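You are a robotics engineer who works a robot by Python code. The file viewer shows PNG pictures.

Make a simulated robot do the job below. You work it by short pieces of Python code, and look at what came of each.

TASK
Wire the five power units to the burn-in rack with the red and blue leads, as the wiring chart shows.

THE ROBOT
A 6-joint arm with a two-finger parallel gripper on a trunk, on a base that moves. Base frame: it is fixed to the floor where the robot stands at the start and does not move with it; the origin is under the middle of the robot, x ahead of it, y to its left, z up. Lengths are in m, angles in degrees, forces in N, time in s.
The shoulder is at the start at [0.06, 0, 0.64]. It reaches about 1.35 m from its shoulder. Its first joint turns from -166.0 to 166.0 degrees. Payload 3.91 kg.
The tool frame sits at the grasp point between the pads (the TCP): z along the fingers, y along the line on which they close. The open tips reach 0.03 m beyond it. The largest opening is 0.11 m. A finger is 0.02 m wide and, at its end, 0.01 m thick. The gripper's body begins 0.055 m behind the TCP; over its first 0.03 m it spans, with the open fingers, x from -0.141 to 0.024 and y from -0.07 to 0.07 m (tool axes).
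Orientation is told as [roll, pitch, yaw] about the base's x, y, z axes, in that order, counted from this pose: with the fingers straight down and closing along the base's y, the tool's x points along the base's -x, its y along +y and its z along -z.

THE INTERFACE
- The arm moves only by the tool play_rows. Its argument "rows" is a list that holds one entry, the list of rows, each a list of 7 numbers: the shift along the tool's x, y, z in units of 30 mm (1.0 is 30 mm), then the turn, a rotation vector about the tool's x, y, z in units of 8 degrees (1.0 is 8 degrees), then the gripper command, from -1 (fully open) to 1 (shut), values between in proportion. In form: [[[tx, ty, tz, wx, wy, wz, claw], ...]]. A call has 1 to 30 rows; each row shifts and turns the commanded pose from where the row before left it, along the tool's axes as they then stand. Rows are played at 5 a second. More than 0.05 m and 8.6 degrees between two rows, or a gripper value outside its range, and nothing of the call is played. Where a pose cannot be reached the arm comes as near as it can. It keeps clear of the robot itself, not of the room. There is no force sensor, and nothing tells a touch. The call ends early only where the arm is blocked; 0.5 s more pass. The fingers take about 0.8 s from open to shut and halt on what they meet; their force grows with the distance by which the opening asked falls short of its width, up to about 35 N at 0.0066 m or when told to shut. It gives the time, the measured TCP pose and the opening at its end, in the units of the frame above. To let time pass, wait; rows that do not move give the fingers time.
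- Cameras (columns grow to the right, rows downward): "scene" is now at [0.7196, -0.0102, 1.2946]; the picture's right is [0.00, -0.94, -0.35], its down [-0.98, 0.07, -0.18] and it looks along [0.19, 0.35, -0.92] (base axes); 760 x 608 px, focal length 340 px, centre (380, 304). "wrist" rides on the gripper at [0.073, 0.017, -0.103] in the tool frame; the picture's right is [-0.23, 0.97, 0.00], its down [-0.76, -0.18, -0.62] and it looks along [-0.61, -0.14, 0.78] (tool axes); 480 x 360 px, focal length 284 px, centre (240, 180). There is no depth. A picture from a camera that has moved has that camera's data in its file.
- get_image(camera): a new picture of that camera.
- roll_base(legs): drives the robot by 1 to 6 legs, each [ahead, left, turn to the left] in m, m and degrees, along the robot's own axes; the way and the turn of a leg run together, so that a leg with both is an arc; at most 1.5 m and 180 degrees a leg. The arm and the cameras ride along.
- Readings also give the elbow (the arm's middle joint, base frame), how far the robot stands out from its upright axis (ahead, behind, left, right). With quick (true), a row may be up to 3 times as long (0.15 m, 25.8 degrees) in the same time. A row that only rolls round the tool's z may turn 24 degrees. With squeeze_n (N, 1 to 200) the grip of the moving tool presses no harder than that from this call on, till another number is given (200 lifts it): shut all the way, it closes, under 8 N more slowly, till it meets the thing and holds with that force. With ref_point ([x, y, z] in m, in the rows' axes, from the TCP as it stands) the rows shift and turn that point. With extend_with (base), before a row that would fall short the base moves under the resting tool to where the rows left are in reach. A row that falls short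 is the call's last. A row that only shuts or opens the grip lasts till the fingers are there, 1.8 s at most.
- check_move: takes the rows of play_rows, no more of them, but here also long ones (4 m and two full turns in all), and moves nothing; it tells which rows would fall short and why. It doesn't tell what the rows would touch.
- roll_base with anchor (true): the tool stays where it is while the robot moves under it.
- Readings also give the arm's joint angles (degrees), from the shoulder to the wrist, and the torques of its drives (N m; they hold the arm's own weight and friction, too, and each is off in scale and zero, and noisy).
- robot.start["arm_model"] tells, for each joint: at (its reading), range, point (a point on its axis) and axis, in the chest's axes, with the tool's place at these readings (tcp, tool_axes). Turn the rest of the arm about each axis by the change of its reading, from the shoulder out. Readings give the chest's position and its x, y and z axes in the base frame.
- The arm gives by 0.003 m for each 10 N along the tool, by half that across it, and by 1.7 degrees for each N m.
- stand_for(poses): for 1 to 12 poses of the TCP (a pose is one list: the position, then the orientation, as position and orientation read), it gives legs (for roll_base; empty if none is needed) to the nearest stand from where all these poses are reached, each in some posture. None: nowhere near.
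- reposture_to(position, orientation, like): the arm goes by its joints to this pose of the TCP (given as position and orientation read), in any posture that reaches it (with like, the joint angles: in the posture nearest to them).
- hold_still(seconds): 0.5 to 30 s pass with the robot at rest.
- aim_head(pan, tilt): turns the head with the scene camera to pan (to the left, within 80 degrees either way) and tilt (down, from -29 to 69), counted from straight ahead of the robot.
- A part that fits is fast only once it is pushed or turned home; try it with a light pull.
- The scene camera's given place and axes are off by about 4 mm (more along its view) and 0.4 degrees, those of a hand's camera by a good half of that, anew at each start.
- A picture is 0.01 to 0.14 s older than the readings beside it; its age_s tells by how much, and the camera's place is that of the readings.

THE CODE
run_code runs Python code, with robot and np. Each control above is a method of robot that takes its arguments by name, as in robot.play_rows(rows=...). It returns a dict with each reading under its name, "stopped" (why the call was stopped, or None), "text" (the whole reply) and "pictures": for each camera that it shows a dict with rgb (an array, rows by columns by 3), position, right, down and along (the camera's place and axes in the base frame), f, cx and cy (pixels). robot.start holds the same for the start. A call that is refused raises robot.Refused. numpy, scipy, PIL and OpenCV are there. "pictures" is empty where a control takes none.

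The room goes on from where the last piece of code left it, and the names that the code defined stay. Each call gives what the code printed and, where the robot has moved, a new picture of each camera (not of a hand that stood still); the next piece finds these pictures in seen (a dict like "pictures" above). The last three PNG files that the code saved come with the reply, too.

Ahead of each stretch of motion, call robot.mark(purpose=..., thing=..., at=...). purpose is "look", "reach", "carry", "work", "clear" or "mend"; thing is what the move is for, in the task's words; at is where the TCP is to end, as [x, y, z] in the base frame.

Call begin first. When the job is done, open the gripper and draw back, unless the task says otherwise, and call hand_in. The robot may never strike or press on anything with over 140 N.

Request:
begin()

```text
The code runs in /workdir/runs/start0.
time: 0.0
position: [0.5927, -0.0413, 1.2441]
orientation: [-0.1, -0.1, 0.0]
opening: 0.1098
joint angles: [4.3, -2.0, 0.0, 73.6, -0.1, 108.3, -4.4]
joint torques: [0.05, -21.98, -0.2, -18.84, -0.05, -0.19, 0.05]
elbow: [0.0853, -0.0009, 1.2345]
robot x, y, heading: [0.0015, -0.0006, 0.0]
stands out: [0.735, 0.305, 0.305, 0.305]
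chest position: [0.0618, 0.0009, 0.6396]
chest axes: [[1.0, 0.0, -0.0027], [0.0, 1.0, 0.0001], [0.0027, -0.0001, 1.0]]
head pan, tilt: [20.7, -11.2]
at 0 s; pictures: scene, wrist
```

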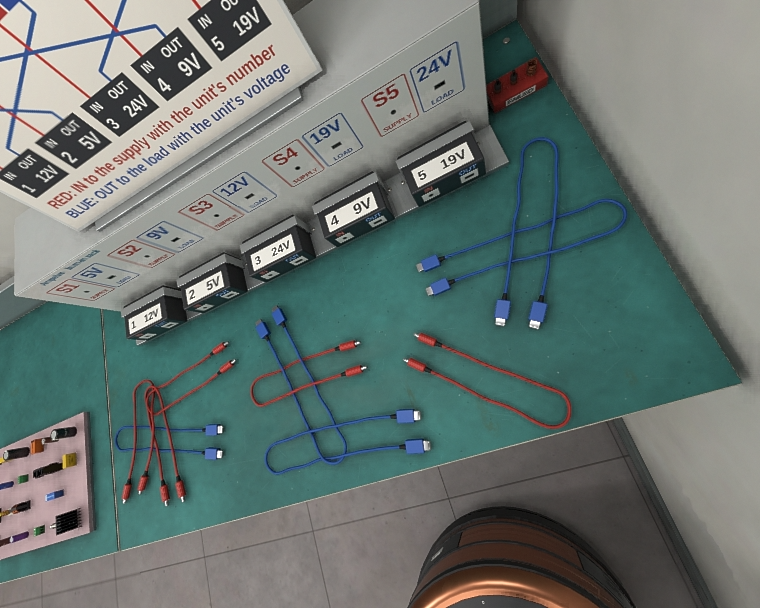

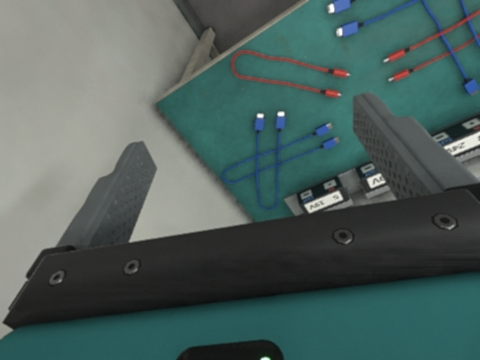

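```python
import pprint
s=robot.start
for k,v in s.items():
    if k not in('pictures',): print(k, ':', v)
for c,p in s['pictures'].items():
    print(c,{k:(v if k!='rgb' else v.shape) for k,v in p.items()})
from PIL import Image
im=Image.fromarray(s['pictures']['scene']['rgb'])
im.resize((1520,1216),Image.LANCZOS).save('a.png')
import os; print(os.getcwd(), os.listdir('.'))
```

```text
stopped : None
text : time: 0.0
position: [0.5927, -0.0413, 1.2441]
orientation: [-0.1, -0.1, 0.0]
opening: 0.1098
joint angles: [4.3, -2.0, 0.0, 73.6, -0.1, 108.3, -4.4]
joint torques: [0.05, -21.98, -0.2, -18.84, -0.05, -0.19, 0.05]
elbow: [0.0853, -0.0009, 1.2345]
robot x, y, heading: [0.0015, -0.0006, 0.0]
stands out: [0.735, 0.305, 0.305, 0.305]
chest position: [0.0618, 0.0009, 0.6396]
chest axes: [[1.0, 0.0, -0.0027], [0.0, 1.0, 0.0001], [0.0027, -0.0001, 1.0]]
head pan, tilt: [20.7, -11.2]
time : 0.0
position : [0.5927, -0.0413, 1.2441]
orientation : [-0.1, -0.1, 0.0]
opening : 0.1098
joint angles : [4.3, -2.0, 0.0, 73.6, -0.1, 108.3, -4.4]
joint torques : [0.05, -21.98, -0.2, -18.84, -0.05, -0.19, 0.05]
elbow : [0.0853, -0.0009, 1.2345]
robot x, y, heading : [0.0015, -0.0006, 0.0]
stands out : [0.735, 0.305, 0.305, 0.305]
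chest position : [0.0618, 0.0009, 0.6396]
chest axes : [[1.0, 0.0, -0.0027], [0.0, 1.0, 0.0001], [0.0027, -0.0001, 1.0]]
head pan, tilt : [20.7, -11.2]
arm_model : {'at': [4.31, -2.01, 0.0, 73.57, -0.06, 108.31, -4.36], 'range': [[-164.0, 164.0], [-84.0, 118.0], [0.0, 0.0], [2.0, 147.0], [-164.0, 164.0], [-115.0, 115.0], [-172.0, 172.0]], 'point': [[-0.0013, 0.0001, -0.1493], [-0.0017, 0.0001, 0.0007], [-0.0084, 0.0006, 0.1784], [0.022, -0.0017, 0.5948], [0.1728, -0.0131, 0.6945], [0.5245, -0.0396, 0.8131], [0.5248, -0.0397, 0.7431]], 'axis': [[0.0027, -0.0001, -1.0], [0.0752, 0.9972, 0.0001], [0.0, 0.0, 0.0], [0.0752, 0.9972, 0.0001], [0.9451, -0.0713, 0.3188], [0.0755, 0.9971, -0.0009], [0.0049, -0.0013, -1.0]], 'slides': [False, False, False, False, False, False, False], 'tcp': [0.5255, -0.0399, 0.6081], 'tool_axes': [[-1.0, -0.0005, -0.0049], [-0.0005, 1.0, -0.0013], [0.0049, -0.0013, -1.0]]}
scene {'position': array([ 0.7196, -0.0102,  1.2946]), 'right': array([ 3.000e-04, -9.361e-01, -3.517e-01]), 'down': array([-0.981 ,  0.068 , -0.1818]), 'along': array([ 0.1941,  0.3451, -0.9183]), 'f': 340.2, 'cx': 380.0, 'cy': 304.0, 'age_s': 0.029, 'rgb': (608, 760, 3)}
wrist {'position': array([ 0.5195, -0.0237,  1.348 ]), 'right': array([ 0.2259,  0.9742, -0.001 ]), 'down': array([ 0.7628, -0.1762,  0.6222]), 'along': array([ 0.6059, -0.1414, -0.7828]), 'f': 284.5, 'cx': 240.0, 'cy': 180.0, 'age_s': 0.016, 'rgb': (360, 480, 3)}
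/workdir/runs/start0 ['now.json', '.link', '.new', 'a.png', '.mark', '.shown', 'printed.txt', 'pics']
at 0 s; pictures: a.png
```

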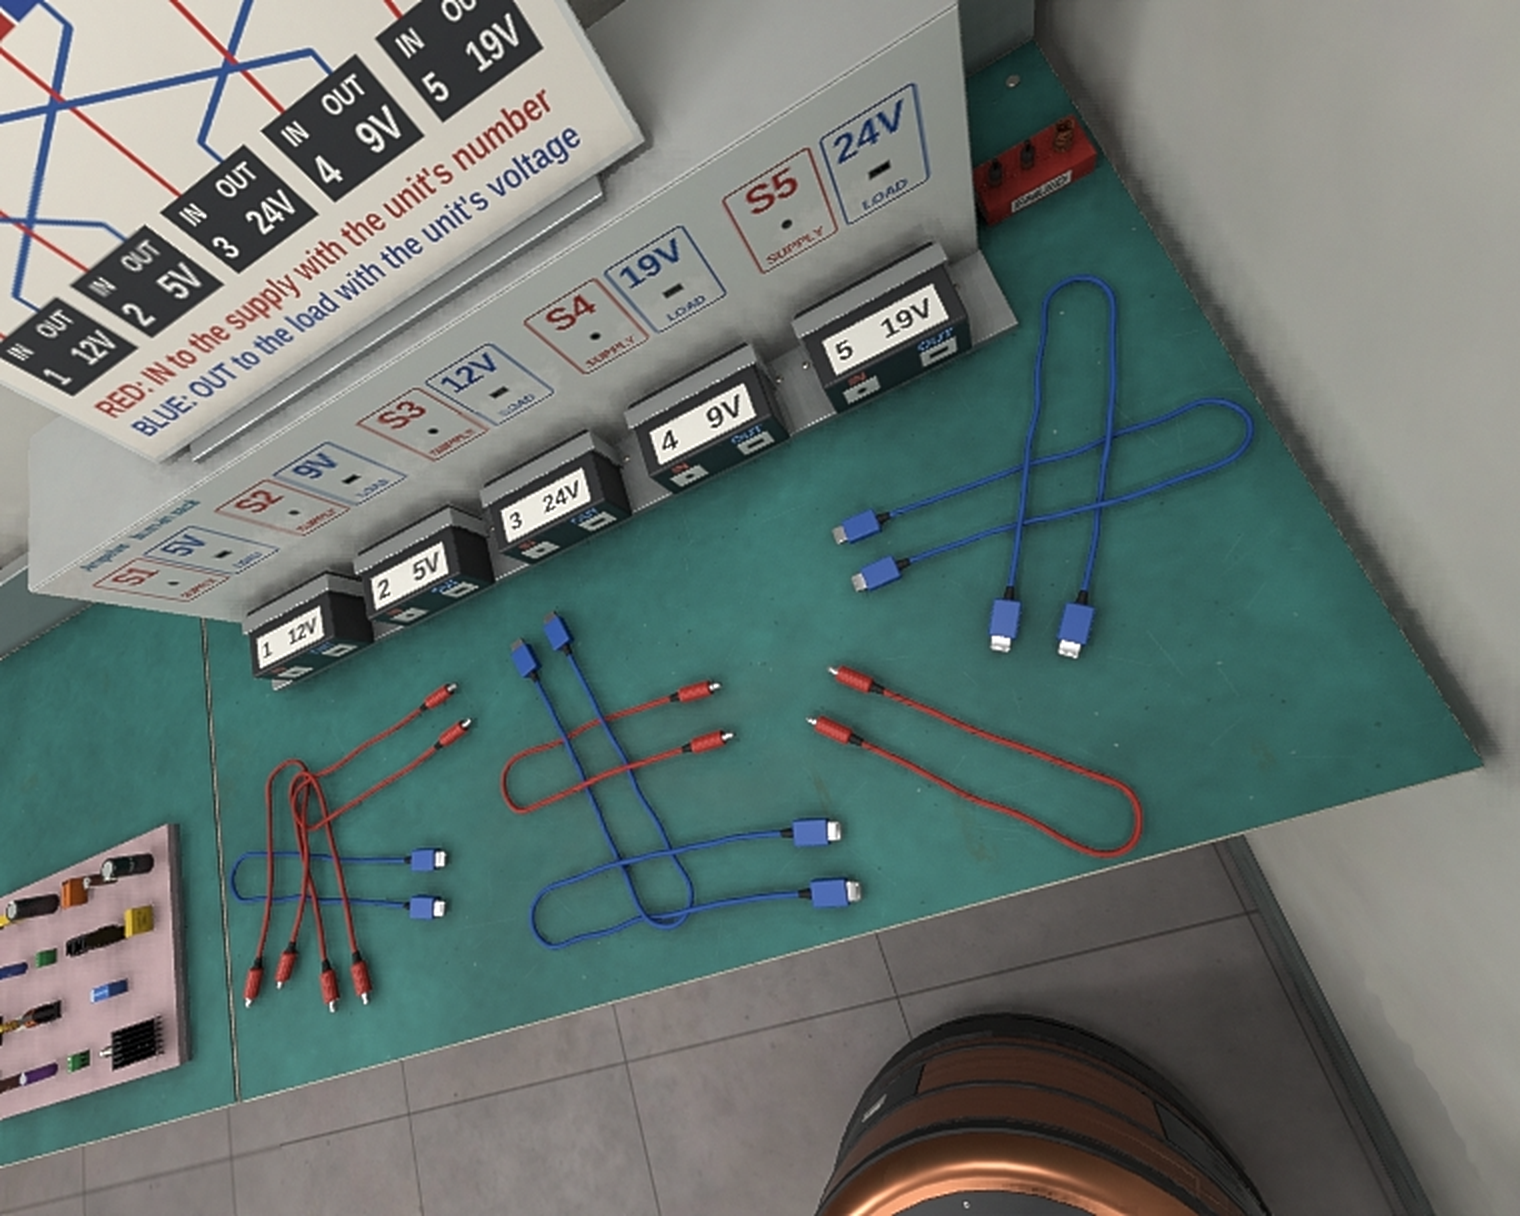

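```python
import cv2, pickle
from scipy.spatial.transform import Rotation as Rot
from scipy.optimize import least_squares
np.set_printoptions(precision=4,suppress=True,linewidth=150)
R0=np.diag([-1.,1.,-1.])
def rpy2R(o): return Rot.from_euler('xyz',o,degrees=True).as_matrix()@R0
def R2rpy(R): return Rot.from_matrix(R@R0.T).as_euler('xyz',degrees=True)
def camR(p):
    M=np.array([p['right'],p['down'],p['along']]).T
    u,_,vt=np.linalg.svd(M); return u@vt
def ray(p,uv):
    d=camR(p)@np.array([(uv[0]-p['cx'])/p['f'],(uv[1]-p['cy'])/p['f'],1]); return d/np.linalg.norm(d)
def proj(p,X):
    X=np.asarray(X,float); c=(X-p['position'])@camR(p)
    return np.stack([p['cx']+p['f']*c[...,0]/c[...,2],p['cy']+p['f']*c[...,1]/c[...,2]],-1)
def onz(p,uv,z):
    d=ray(p,uv); return p['position']+d*(z-p['position'][2])/d[2]
def onx(p,uv,x):
    d=ray(p,uv); return p['position']+d*(x-p['position'][0])/d[0]
def tri(obs):
    A=np.zeros((3,3));b=np.zeros(3)
    for p,uv in obs:
        d=ray(p,uv);M=np.eye(3)-np.outer(d,d);A+=M;b+=M@p['position']
    X=np.linalg.solve(A,b)
    return X,[proj(p,X)-np.array(uv) for p,uv in obs]
from PIL import ImageDraw
def crop(p,box,k=4,name='a.png',marks=(),grid=True,step=10):
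    rgb=p['rgb'] if isinstance(p,dict) else p
    x0,y0,x1,y1=[int(v) for v in box]
    im=Image.fromarray(rgb).crop((x0,y0,x1,y1)).resize(((x1-x0)*k,(y1-y0)*k),Image.BICUBIC)
    d=ImageDraw.Draw(im)
    if grid:
        for x in range((x0//step+1)*step,x1,step):
            X=(x-x0+.5)*k; d.line([X,0,X,6],fill='yellow'); d.text((X+2,6),str(x),fill='yellow')
        for y in range((y0//step+1)*step,y1,step):
            Y=(y-y0+.5)*k; d.line([0,Y,6,Y],fill='yellow'); d.text((8,Y-4),str(y),fill='yellow')
    for m in marks:
        X=(m[0]-x0+.5)*k;Y=(m[1]-y0+.5)*k
        c=m[2] if len(m)>2 else 'magenta'
        d.line([X-4,Y,X+4,Y],fill=c);d.line([X,Y-4,X,Y+4],fill=c)
    if name: im.save(name)
    return im
S0=s['pictures']['scene'];W0=s['pictures']['wrist']
crop(W0,(150,0,480,230),4,'a.png',step=20)
crop(S0,(300,20,660,350),4,'b.png',step=20)
Rt=rpy2R(s['orientation']);pt=np.array(s['position'])
for p in (S0,W0): print(Rt.T@(p['position']-pt), Rt.T@camR(p))
```

```text
[-0.127   0.031  -0.0503] [[ 0.0003  0.9813 -0.1925]
 [-0.9355  0.0683  0.3467]
 [ 0.3533  0.18    0.918 ]]
[ 0.073   0.0174 -0.1041] [[-0.2259 -0.7639 -0.6046]
 [ 0.9742 -0.1773 -0.14  ]
 [-0.0003 -0.6206  0.7842]]
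at 0 s; pictures: a.png, b.png
```

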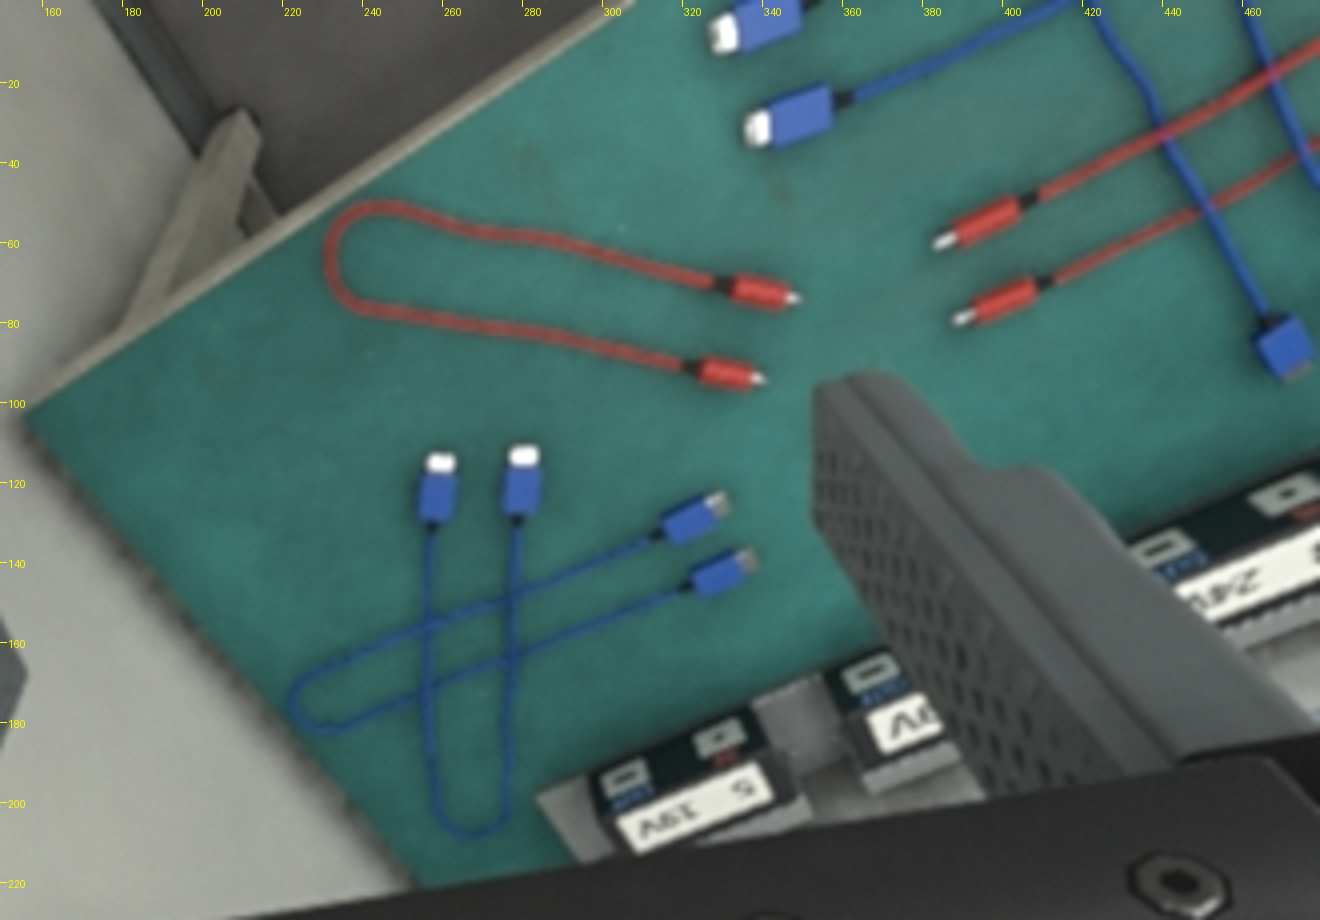

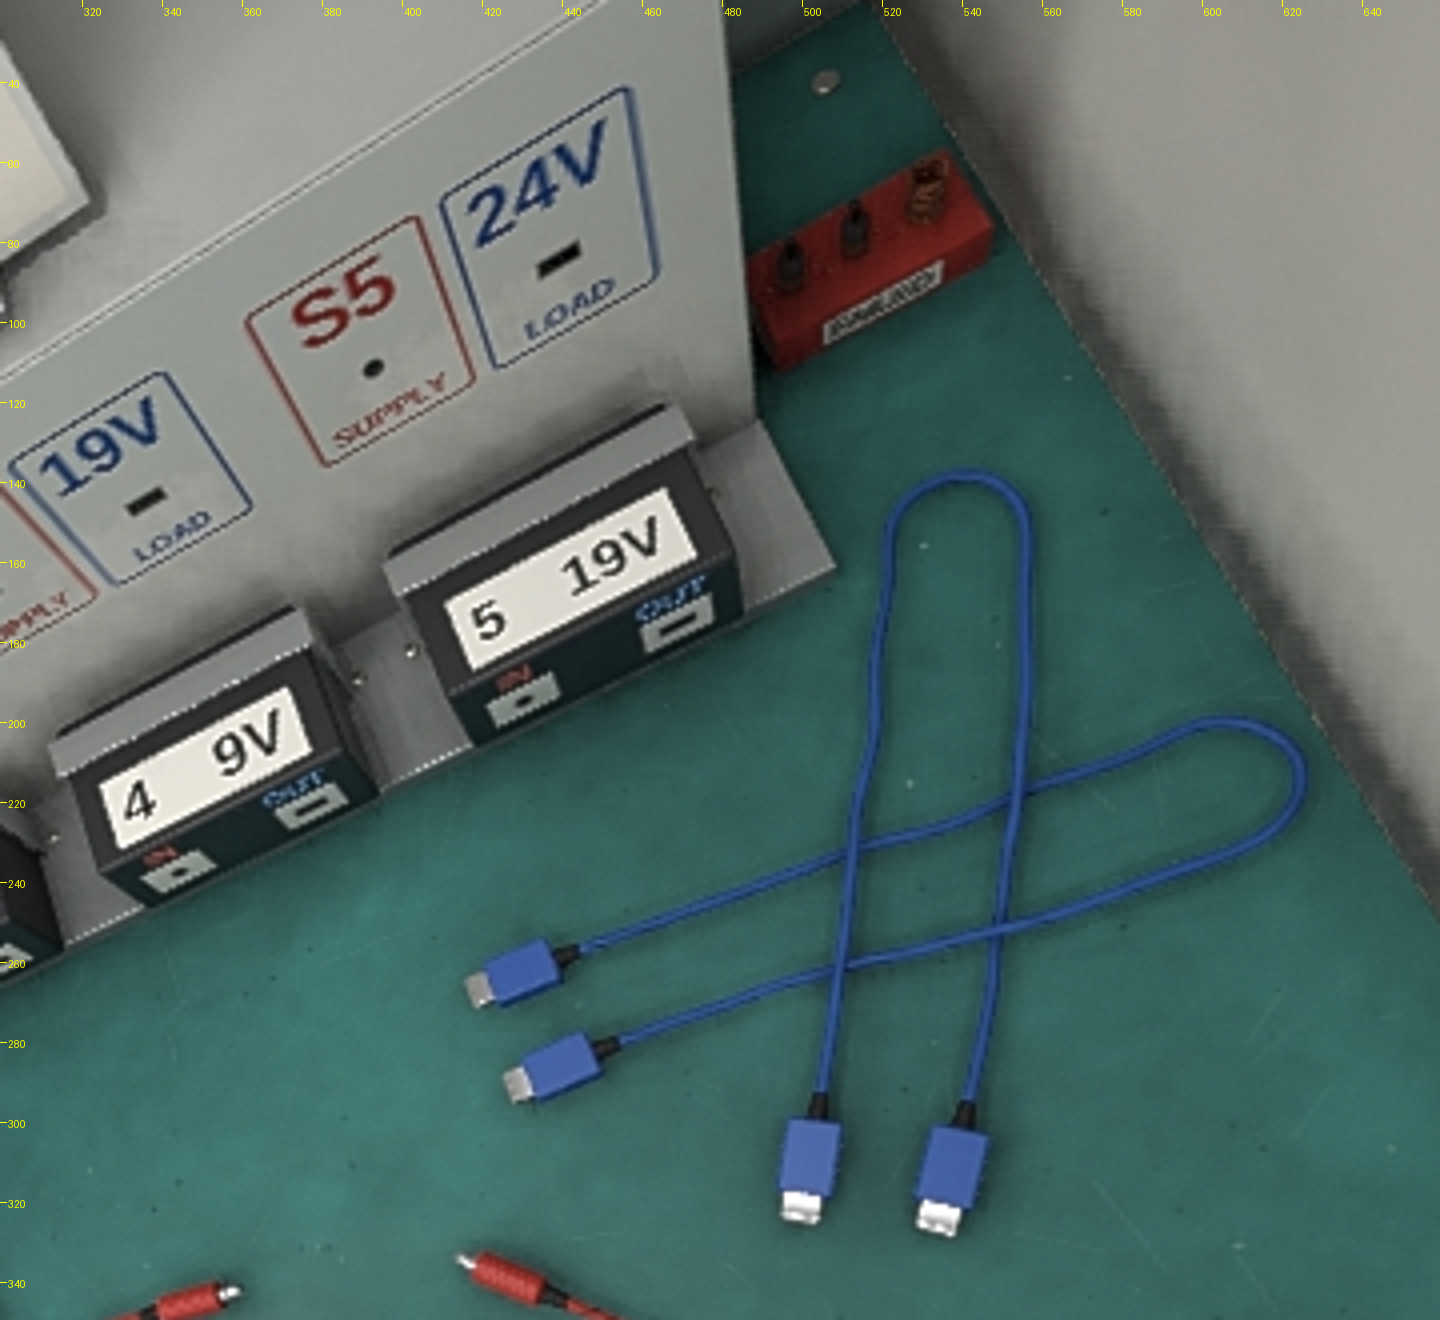

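```python
pairs={'b1':((502,308.5),(280,121.5)),'b2':((537.5,311),(258.7,123.5)),'b3':((430,262.5),(329,143)),'b4':((439.5,286),(322,129.5)),
'r1':((426.5,339),(331.5,93)),'r2':((414.5,365),(340,72.5)),'in5':((430.3,194.5),(329.2,183.3)),'out5':((469,175.3),(305.3,193.7)),'out4':((377.5,220.8),(367,167.3)),
'corner':((741,383),(155,103)),'plate':((508,161),(283.5,198.5)),'bb':((406.5,415.5),(350,28.5))}
for k,(a,b) in pairs.items():
    X,e=tri([(S0,a),(W0,b)]);print(k,X,e)
```

```text
b1 [ 0.8035 -0.0052  0.8101] [array([-0.2102,  0.0266]), array([-0.1285,  0.0352])]
b2 [ 0.797  -0.0488  0.812 ] [array([-0.0538,  0.0083]), array([-0.0297,  0.0102])]
b3 [0.8811 0.0927 0.8067] [array([-0.2152,  0.0136]), array([-0.1532,  0.0146])]
b4 [0.8429 0.0791 0.8084] [array([-0.1654,  0.0108]), array([-0.1175,  0.0151])]
r1 [0.7654 0.1005 0.8103] [array([-0.3568,  0.0086]), array([-0.2764,  0.0371])]
r2 [0.7285 0.1176 0.8122] [array([0.3254, 0.0022]), array([ 0.2667, -0.0327])]
in5 [0.9834 0.0857 0.8229] [array([-0.1767,  0.018 ]), array([-0.117 ,  0.0074])]
out5 [1.0011 0.0272 0.8258] [array([-0.1954,  0.0434]), array([-0.1152,  0.0209])]
out4 [0.9539 0.1709 0.8242] [array([-0.0194, -0.0009]), array([-0.0148, -0.0011])]
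corner [ 0.7075 -0.2412  0.8089] [array([ 0.7661, -0.0808]), array([ 0.2555, -0.1533])]
plate [ 1.0243 -0.0273  0.8049] [array([-0.5781,  0.198 ]), array([-0.3048,  0.097 ])]
bb [0.6581 0.1336 0.8096] [array([-1.16 , -0.004]), array([-1.0367,  0.1836])]
at 0 s; pictures: none, as the robot has not moved
```

```python
def ortho(p,O,ex,ey,xr,yr,res=0.001,name='a.png',tick=0.05,ret=False):
    # image column along ex, row along -ey
    xs=np.arange(xr[0],xr[1],res); ys=np.arange(yr[1],yr[0],-res)
    P=np.array(O)[None,None]+xs[None,:,None]*np.array(ex)+ys[:,None,None]*np.array(ey)
    uv=proj(p,P).astype(np.float32)
    im=cv2.remap(p['rgb'],uv[...,0],uv[...,1],cv2.INTER_CUBIC)
    if ret: return im
    I=Image.fromarray(im);d=ImageDraw.Draw(I)
    for x in np.arange(np.ceil(xr[0]/tick)*tick,xr[1],tick):
        X=(x-xr[0])/res; d.line([X,0,X,8],fill='yellow'); d.text((X+2,8),'%.3g'%round(x,4),fill='yellow')
    for y in np.arange(np.ceil(yr[0]/tick)*tick,yr[1],tick):
        Y=(yr[1]-y)/res; d.line([0,Y,8,Y],fill='yellow'); d.text((10,Y-4),'%.3g'%round(y,4),fill='yellow')
    if name: I.save(name)
    return I
ortho(S0,(0,0,0.805),(0,-1,0),(1,0,0),(-1.0,0.35),(0.3,1.25),0.001)
for uv in [(741,383),(120,550),(0,582),(508,161),(137,344),(516,20)]: print(uv,onz(S0,uv,0.803))
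```

```text
(741, 383) [ 0.7073 -0.2433  0.803 ]
(120, 550) [0.3951 0.6883 0.803 ]
(0, 582) [0.2762 1.0447 0.803 ]
(508, 161) [ 1.0257 -0.0282  0.803 ]
(137, 344) [0.7757 0.7194 0.803 ]
(516, 20) [ 1.2687 -0.0568  0.803 ]
at 0 s; pictures: a.png
```

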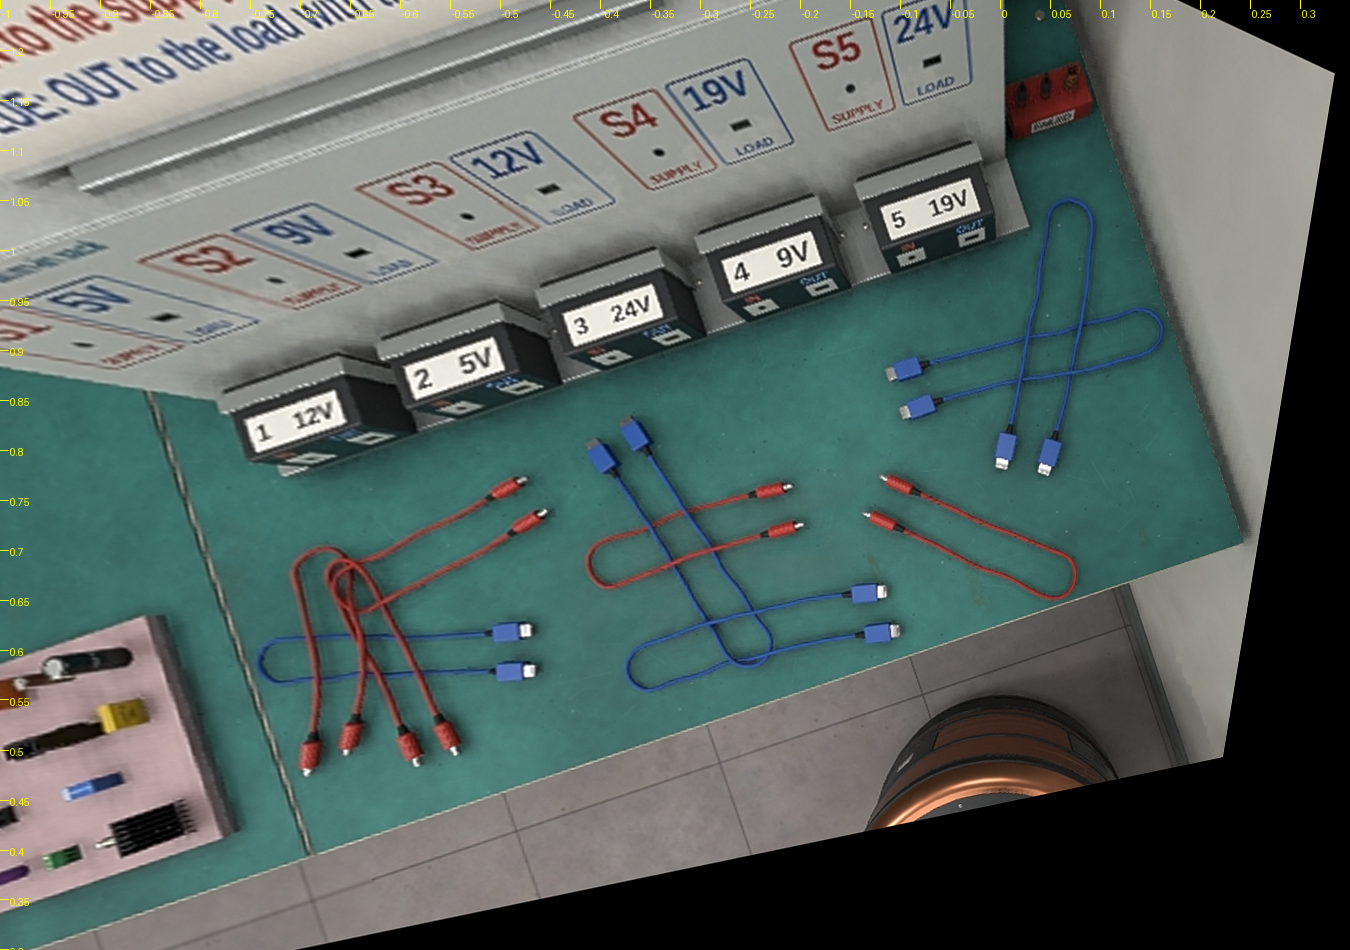

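```python
yaw0=np.radians(18.5)
A=np.array([np.cos(yaw0),np.sin(yaw0),0]);B=np.array([-np.sin(yaw0),np.cos(yaw0),0]);Z=np.array([0,0,1.])
O=np.array([1.0257,-0.0282,0])
def toR(X): X=np.asarray(X)-O; return np.stack([X@A,X@B,X@Z],-1)
def frR(r): r=np.asarray(r,float); return O+r[...,0:1]*A+r[...,1:2]*B+r[...,2:3]*Z
def ona(p,uv,a):
    d=ray(p,uv); return p['position']+d*(a-(p['position']-O)@A)/(d@A)
print('panel foot',toR(onz(S0,(489,125),0.804)),toR(onz(S0,(122,311),0.804)))
a0=toR(onz(S0,(489,125),0.804))[0]
for k,uv in {'top r':(478,3),'top l':(15,296),'24':(439.3,84.2),'S5':(392.8,111.3),'19':(336,144.8),'S4':(297.3,168),'12':(249.5,196),'S3':(216.3,215.3),'9':(175.5,239.7),'S2':(146.5,256.5),'5':(111,277),'S1':(86.3,291.3)}.items():
    print(k,toR(ona(S0,uv,a0)))
crop(S0,(0,0,340,350),4,'a.png',step=20)
crop(S0,(90,290,450,520),4,'b.png',step=20)
```

```text
panel foot [0.0703 0.0006 0.804 ] [0.0897 0.823  0.804 ]
top r [0.0703 0.0011 0.9935]
top l [0.0703 0.7919 0.9939]
24 [0.0703 0.0577 0.9255]
S5 [0.0703 0.1228 0.9257]
19 [0.0703 0.2101 0.9254]
S4 [0.0703 0.2755 0.9245]
12 [0.0703 0.3625 0.9245]
S3 [0.0703 0.4278 0.9247]
9 [0.0703 0.5158 0.9238]
S2 [0.0703 0.5819 0.9241]
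5 [0.0703 0.6686 0.9247]
S1 [0.0703 0.7333 0.925 ]
at 0 s; pictures: a.png, b.png
```

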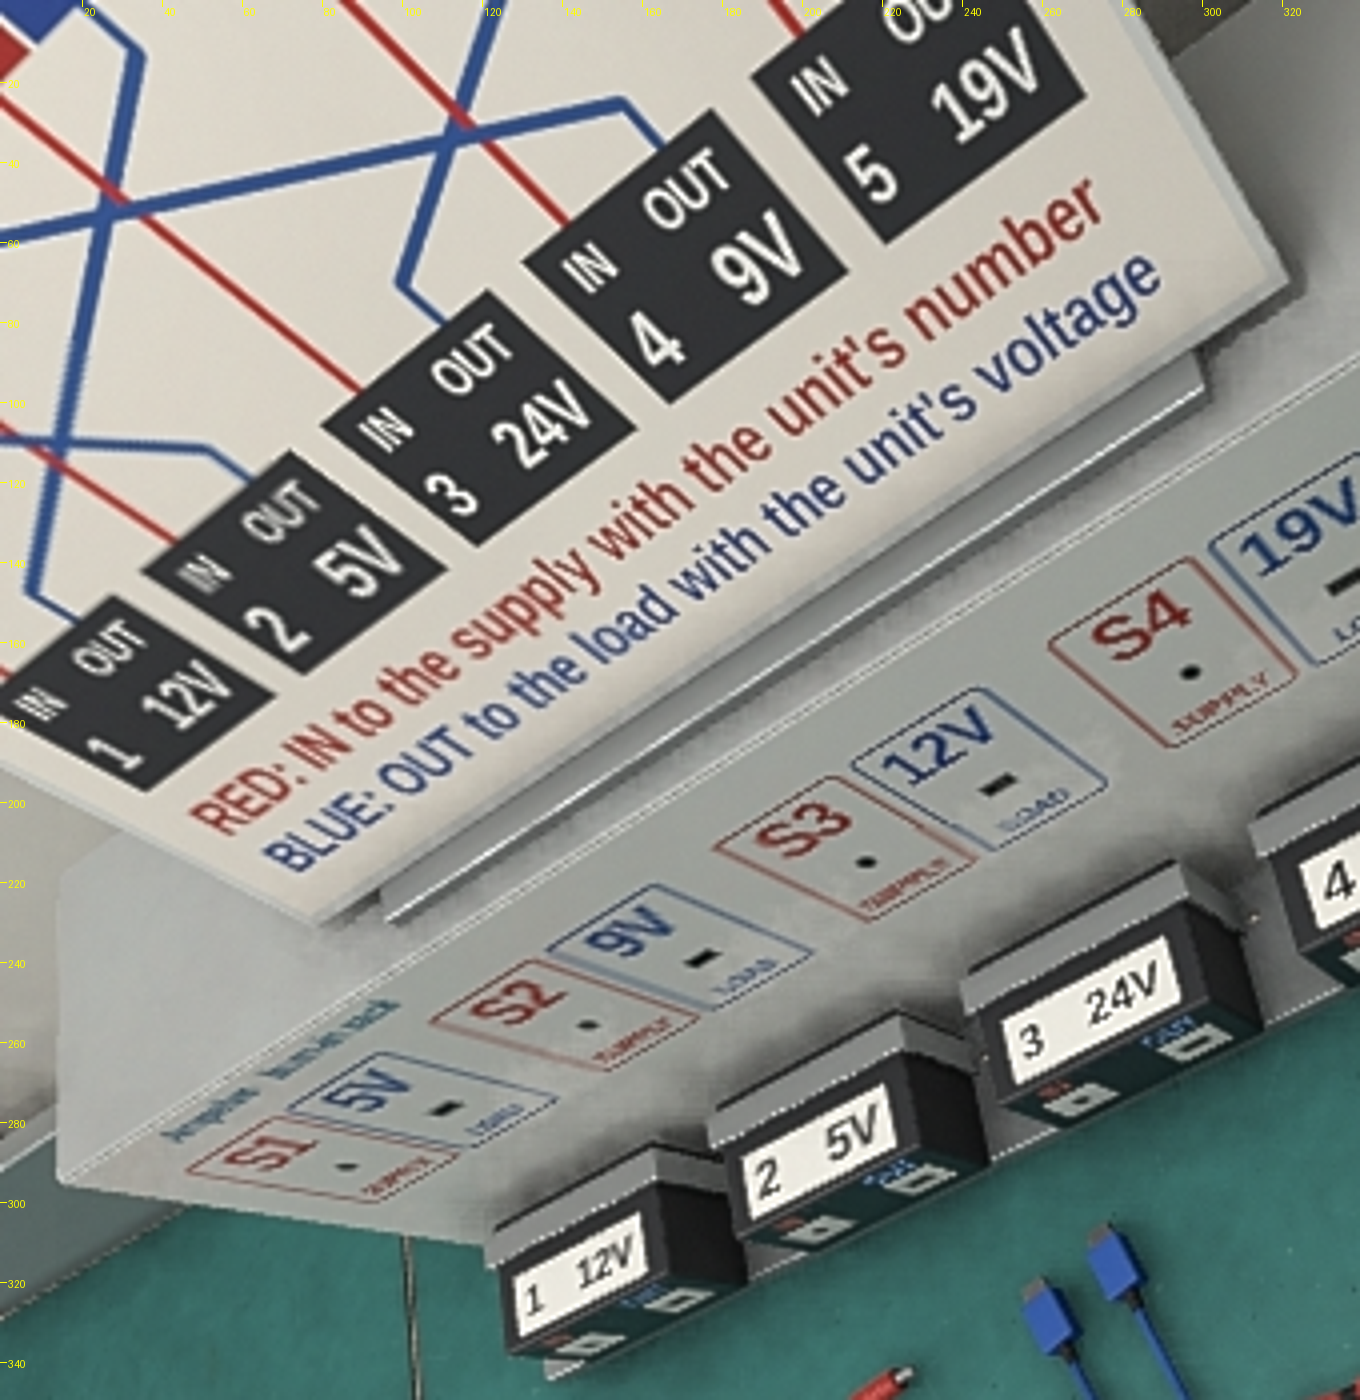

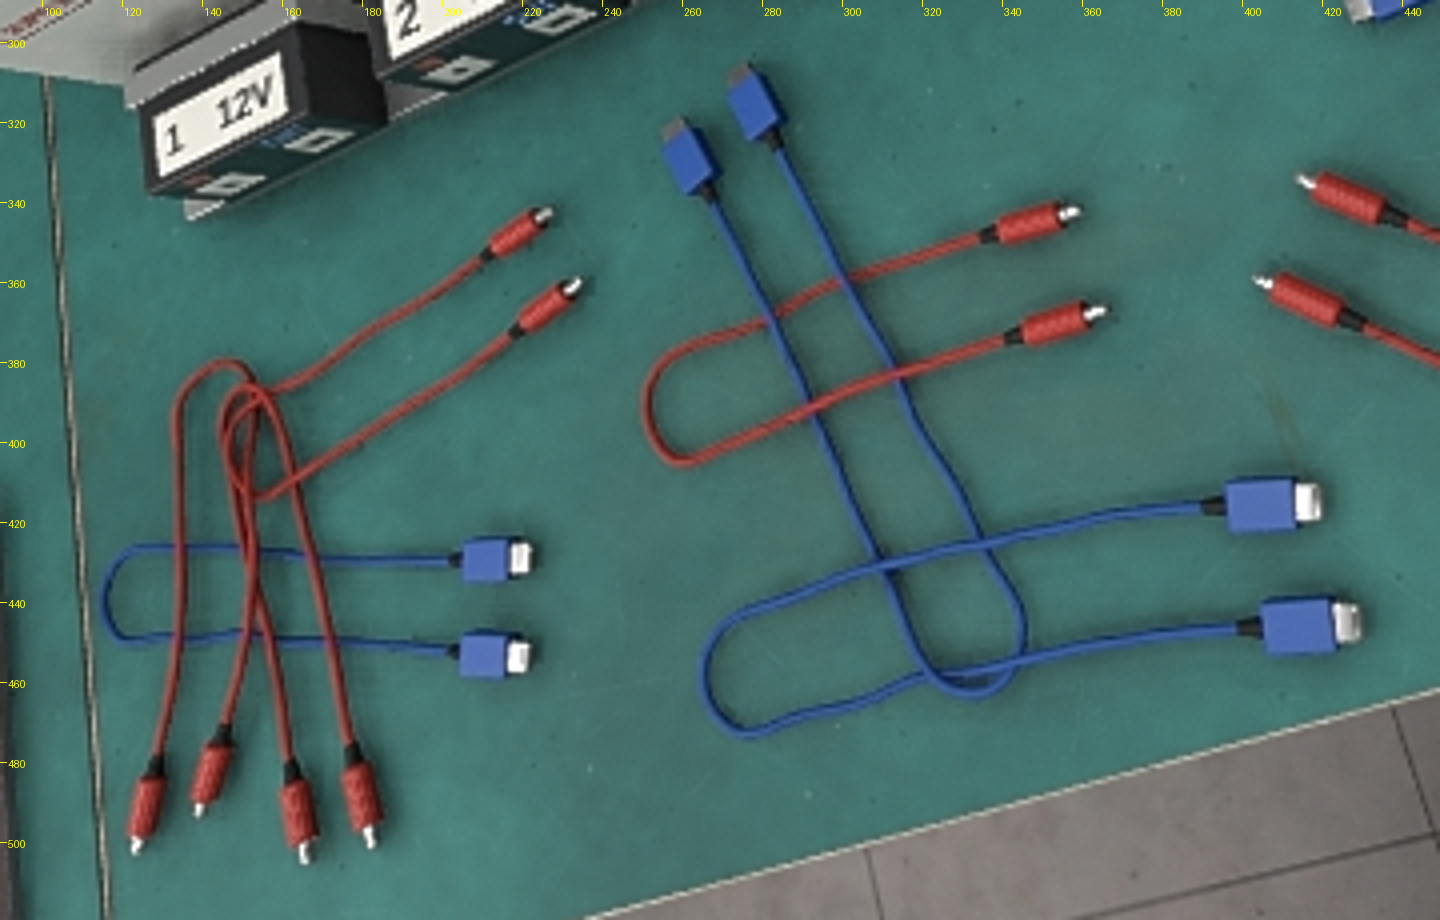

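```python
for uv in [(96.5,231),(301.5,98)]: print('foot',toR(onz(S0,uv,0.9935)))
for z in (0.9935,1.0,1.01):
  for uv in [(79,231),(322,70)]: print('chart bottom',z,toR(onz(S0,uv,z)))
def onb(p,uv,b):
    d=ray(p,uv); return p['position']+d*(b-(p['position']-O)@B)/(d@B)
bl=toR(onz(S0,(79,231),1.0))[1];br=toR(onz(S0,(322,70),1.0))[1]
print(toR(onb(S0,(0,190),bl)),toR(onb(S0,(279,0),br)))
for k,uv in {'5 top fl':(411,192),'5 top fr':(483,157),'5IN':(430.3,194.5),'5OUT':(469,175.3),'4IN':(344.3,237.3),'4OUT':(377.5,220.8),'3IN':(269.7,275),'3OUT':(298.3,260.5),'2IN':(204.3,306.7),'2OUT':(229.7,294),'1IN':(146.7,335.5),'1OUT':(169,324.5)}.items():
    print(k,toR(ona(S0,uv,0.0)))
ortho(S0,O+0*A,-B,Z,(-0.8,0.02),(0.79,0.89),0.0005,'a.png',0.02)
ortho(S0,O+0.0703*A,-B,Z,(-0.8,0.02),(0.85,1.0),0.0005,'b.png',0.02)
ortho(S0,O+0.808*Z,-B,A,(-0.9,0.2),(-0.42,0.1),0.0007,'c.png',0.05)
```

```text
foot [0.0934 0.5893 0.9935]
foot [0.0932 0.2148 0.9935]
chart bottom 0.9935 [0.1135 0.6286 0.9935]
chart bottom 0.9935 [0.1134 0.1793 0.9935]
chart bottom 1.0 [0.1049 0.6175 1.    ]
chart bottom 1.0 [0.1048 0.1779 1.    ]
chart bottom 1.01 [0.0917 0.6004 1.01  ]
chart bottom 1.01 [0.0916 0.1757 1.01  ]
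[0.1289 0.6175 1.088 ] [0.1085 0.1779 1.0801]
5 top fl [0.     0.1449 0.8466]
5 top fr [-0.      0.0352  0.8431]
5IN [0.     0.1213 0.816 ]
5OUT [-0.      0.0589  0.8159]
4IN [-0.      0.2756  0.816 ]
4OUT [0.     0.2132 0.816 ]
3IN [0.     0.4318 0.8142]
3OUT [0.     0.3691 0.8151]
2IN [0.     0.5849 0.8168]
2OUT [0.    0.522 0.817]
1IN [-0.      0.7408  0.8164]
1OUT [0.     0.6788 0.8161]
at 0 s; pictures: a.png, b.png, c.png
```

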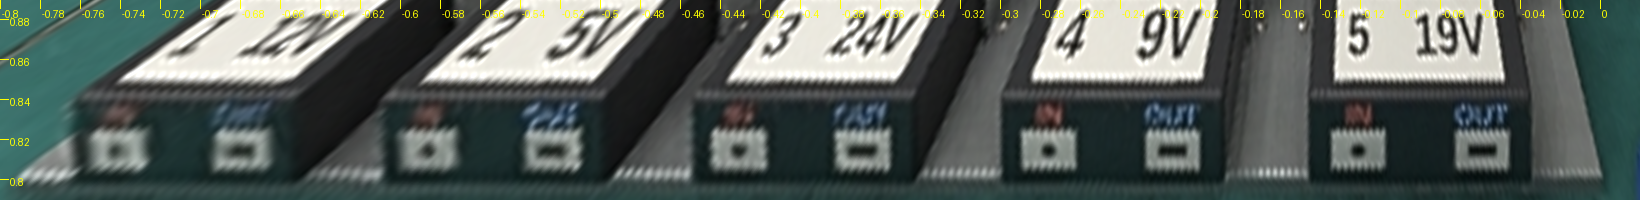

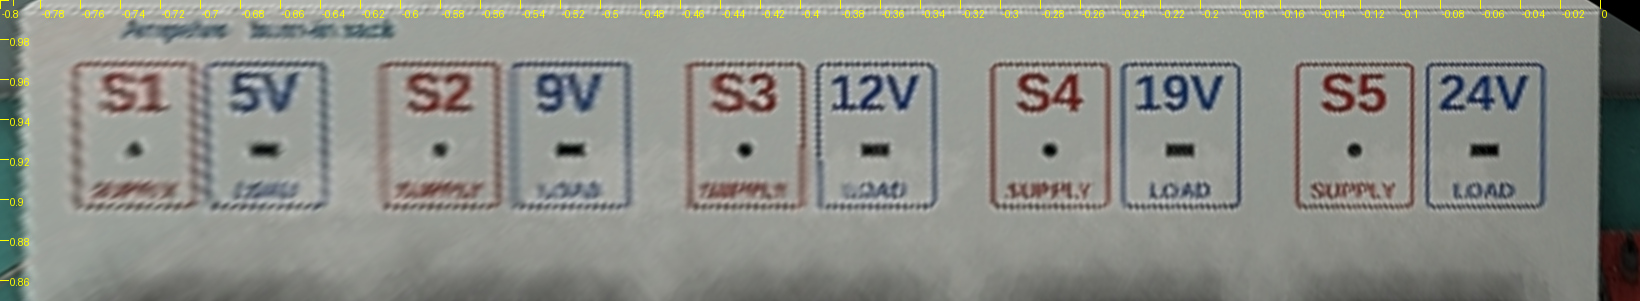

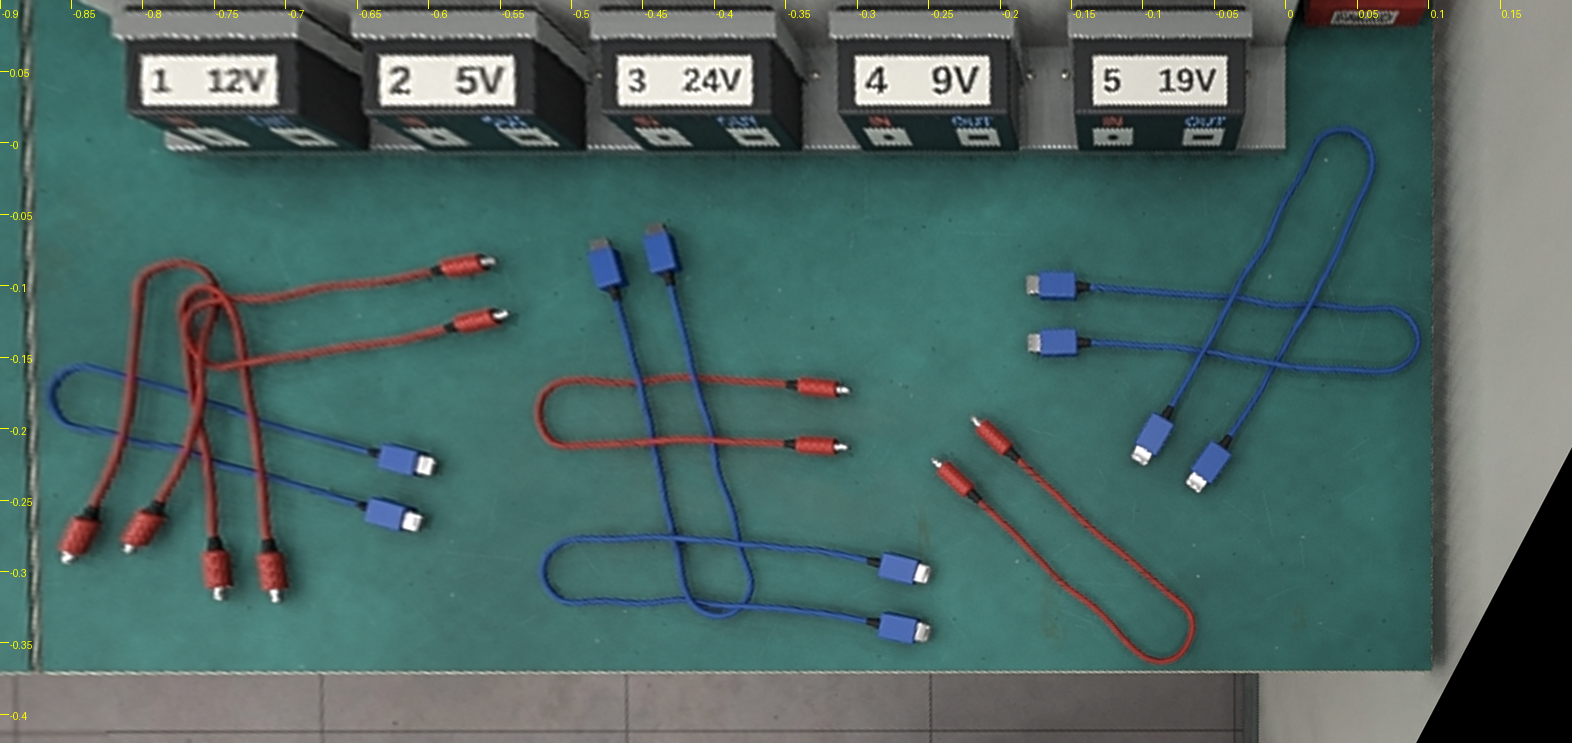

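```python
am=s['arm_model']
JI=[0,1,3,4,5,6]
q_at=np.array(am['at'])[JI]; rng=np.array(am['range'])[JI]; JP=np.array(am['point'])[JI]; JA=np.array(am['axis'])[JI]; JA/=np.linalg.norm(JA,axis=1)[:,None]
T_at=np.array(am['tool_axes']).T
u_,_,v_=np.linalg.svd(T_at);T_at=u_@v_
tcp_at=np.array(am['tcp'])
def chest_of(r):
    C=np.array(r['chest axes']).T;u,_,v=np.linalg.svd(C);return np.array(r['chest position']),u@v
CH=chest_of(s)
def rotv(ax,a):
    K=np.array([[0,-ax[2],ax[1]],[ax[2],0,-ax[0]],[-ax[1],ax[0],0]]);return np.eye(3)+np.sin(a)*K+(1-np.cos(a))*K@K
def fk(q,ch=None,full=False):
    ch=ch or CH
    R=ch[1].copy();t=ch[0].copy();pts=[];axs=[]
    for i in range(6):
        pts.append(R@JP[i]+t);axs.append(R@JA[i])
        Ri=rotv(JA[i],np.radians(q[i]-q_at[i]))
        t=t+R@(JP[i]-Ri@JP[i]);R=R@Ri
    p=R@tcp_at+t
    if full: return p,R@T_at,np.array(pts),np.array(axs)
    return p,R@T_at
def ik(p,R,q0,ch=None,it=40):
    q=np.array(q0,float)
    for k in range(it):
        pp,RR,pts,axs=fk(q,ch,True)
        e=np.r_[p-pp,0.3*Rot.from_matrix(R@RR.T).as_rotvec()]
        if np.linalg.norm(e)<1e-5: return q,True
        J=np.vstack([np.cross(axs,pp-pts).T,0.3*axs.T])
        dq=J.T@np.linalg.solve(J@J.T+1e-6*np.eye(6),e)
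        m=np.abs(dq).max()
        if m>0.4:dq*=0.4/m
        q+=np.degrees(dq)
    return q,False
def margin(q): return np.minimum(q-rng[:,0],rng[:,1]-q).min()
def Rtool(head,th,roll=0):
    # plug heading (deg, rack frame), tilt th of fingers toward the plug's tip
    return rotv(Z,yaw0+np.radians(head))@rotv(np.array([1.,0,0]),np.radians(roll))@rotv(np.array([0,1.,0]),-np.radians(th))@R0
def wrap(x): return (x+180)%360-180
def allik(p,R,ch=None):
    out=[]
    for q4 in(0,90,-90,170):
      for q5 in (60,-60):
        for q6 in (0,120,-120):
            q,ok=ik(p,R,[-20,20,90,q4,q5,q6],ch)
            q=wrap(q)
            if ok and 2<q[2]<175 and not any(np.abs(wrap(q-o)).max()<1 for o in out): out.append(q)
    return out
print(Rtool(0,45), fk(q_at))
plugs={'Bv1':(-0.204,0.092,153),'Bv2':(-0.222,0.052,148),'Bh1':(-0.099,0.159,90),'Ra1':(-0.204,0.205,45),'Rb1':(-0.17,0.329,-96),'Bm1':(-0.08,0.438,10),'Bn2':(-0.339,0.271,-100),'Re1':(-0.085,0.576,-80),'Bl2':(-0.26,0.63,-104),'Rc1':(-0.298,0.748,183),'Rd1':(-0.273,0.845,152),'Rd2':(-0.267,0.798,140)}
for th in (45,):
  for k,(a,b,h) in plugs.items():
    R=Rtool(h,th);p=frR([a,b,0.806])-0.025*R[:,2]
    print(th,k,[(np.round(q).astype(int).tolist(),int(margin(q))) for q in allik(p,R)])
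  for b in (0.058,0.21,0.36,0.43,0.58,0.733):
    for a,z in((-0.02,0.816),(0.05,0.925)):
        R=Rtool(0,th);p=frR([a,b,z])-0.025*R[:,2]
        print(th,b,z,[(np.round(q).astype(int).tolist(),int(margin(q))) for q in allik(p,R)])
```

```text
[[-0.6706 -0.3173  0.6706]
 [-0.2244  0.9483  0.2244]
 [-0.7071  0.     -0.7071]] (array([ 0.5889, -0.0391,  1.2463]), array([[-1.    , -0.0005,  0.0022],
       [-0.0005,  1.    , -0.0012],
       [-0.0022, -0.0012, -1.    ]]))
45 Bv1 [([2, 34, 75, 5, 116, -173], -1), ([2, 34, 75, -175, -116, 7], -10)]
45 Bv2 [([6, 34, 75, 6, 115, -172], 0), ([6, 34, 75, -174, -115, 8], -9)]
45 Bh1 [([4, 31, 80, 41, 90, -121], 24), ([4, 31, 80, -139, -90, 59], 24)]
45 Ra1 [([4, 10, 112, 55, 53, -100], 35), ([4, 10, 112, -125, -53, 80], 35)]
45 Rb1 [([-30, 22, 95, -43, 83, 121], 32), ([-30, 22, 95, 137, -83, -59], 26)]
45 Bm1 [([-25, 13, 108, 10, 15, -12], 39), ([-25, 13, 108, -170, -15, 168], -6)]
45 Bn2 [([-28, 7, 116, -43, 79, 126], 31), ([-28, 7, 116, 137, -79, -54], 26)]
45 Re1 [([-45, 33, 77, -43, 87, 116], 27), ([-45, 33, 77, 137, -87, -64], 26)]
45 Bl2 [([-52, 26, 88, -29, 101, 141], 14), ([-52, 26, 88, 151, -101, -39], 13)]
45 Rc1 [([-47, 32, 79, 19, 110, -154], 4), ([-47, 32, 79, -161, -110, 26], 3)]
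45 Rd1 [([-48, 33, 77, 37, 97, -127], 18), ([-48, 33, 77, -143, -97, 53], 18)]
45 Rd2 [([-44, 28, 85, 40, 90, -123], 25), ([-44, 28, 85, -140, -90, 57], 23)]
45 0.058 0.816 [([2, 22, 94, 36, 26, -48], 52), ([2, 22, 94, -144, -26, 132], 19)]
45 0.058 0.925 [([1, 25, 77, 23, 37, -32], 70), ([1, 25, 77, -157, -37, 148], 6)]
45 0.21 0.816 [([-9, 18, 99, 21, 19, -27], 47), ([-9, 18, 99, -159, -19, 153], 5)]
45 0.21 0.925 [([-10, 22, 82, 12, 32, -16], 64), ([-10, 22, 82, -168, -32, 164], -4)]
45 0.36 0.816 [([-21, 17, 101, -5, 17, 6], 46), ([-21, 17, 101, 175, -17, -174], -11)]
45 0.36 0.925 [([-20, 21, 84, -3, 31, 4], 63), ([-20, 21, 84, 177, -31, -176], -13)]
45 0.43 0.816 [([-26, 18, 100, -17, 18, 22], 47), ([-26, 18, 100, 163, -18, -158], 1)]
45 0.43 0.925 [([-25, 21, 83, -9, 31, 13], 64), ([-25, 21, 83, 171, -31, -167], -6)]
45 0.58 0.816 [([-37, 21, 95, -34, 24, 45], 51), ([-37, 21, 95, 146, -24, -135], 17)]
45 0.58 0.925 [([-36, 24, 78, -21, 36, 30], 68), ([-36, 24, 78, 159, -36, -150], 5)]
45 0.733 0.816 [([-47, 26, 87, -40, 32, 57], 60), ([-47, 26, 87, 140, -32, -123], 23)]
45 0.733 0.925 [([-45, 31, 68, -28, 43, 41], 66), ([-45, 30, 69, 152, -43, -139], 11)]
at 0 s; pictures: none, as the robot has not moved
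```

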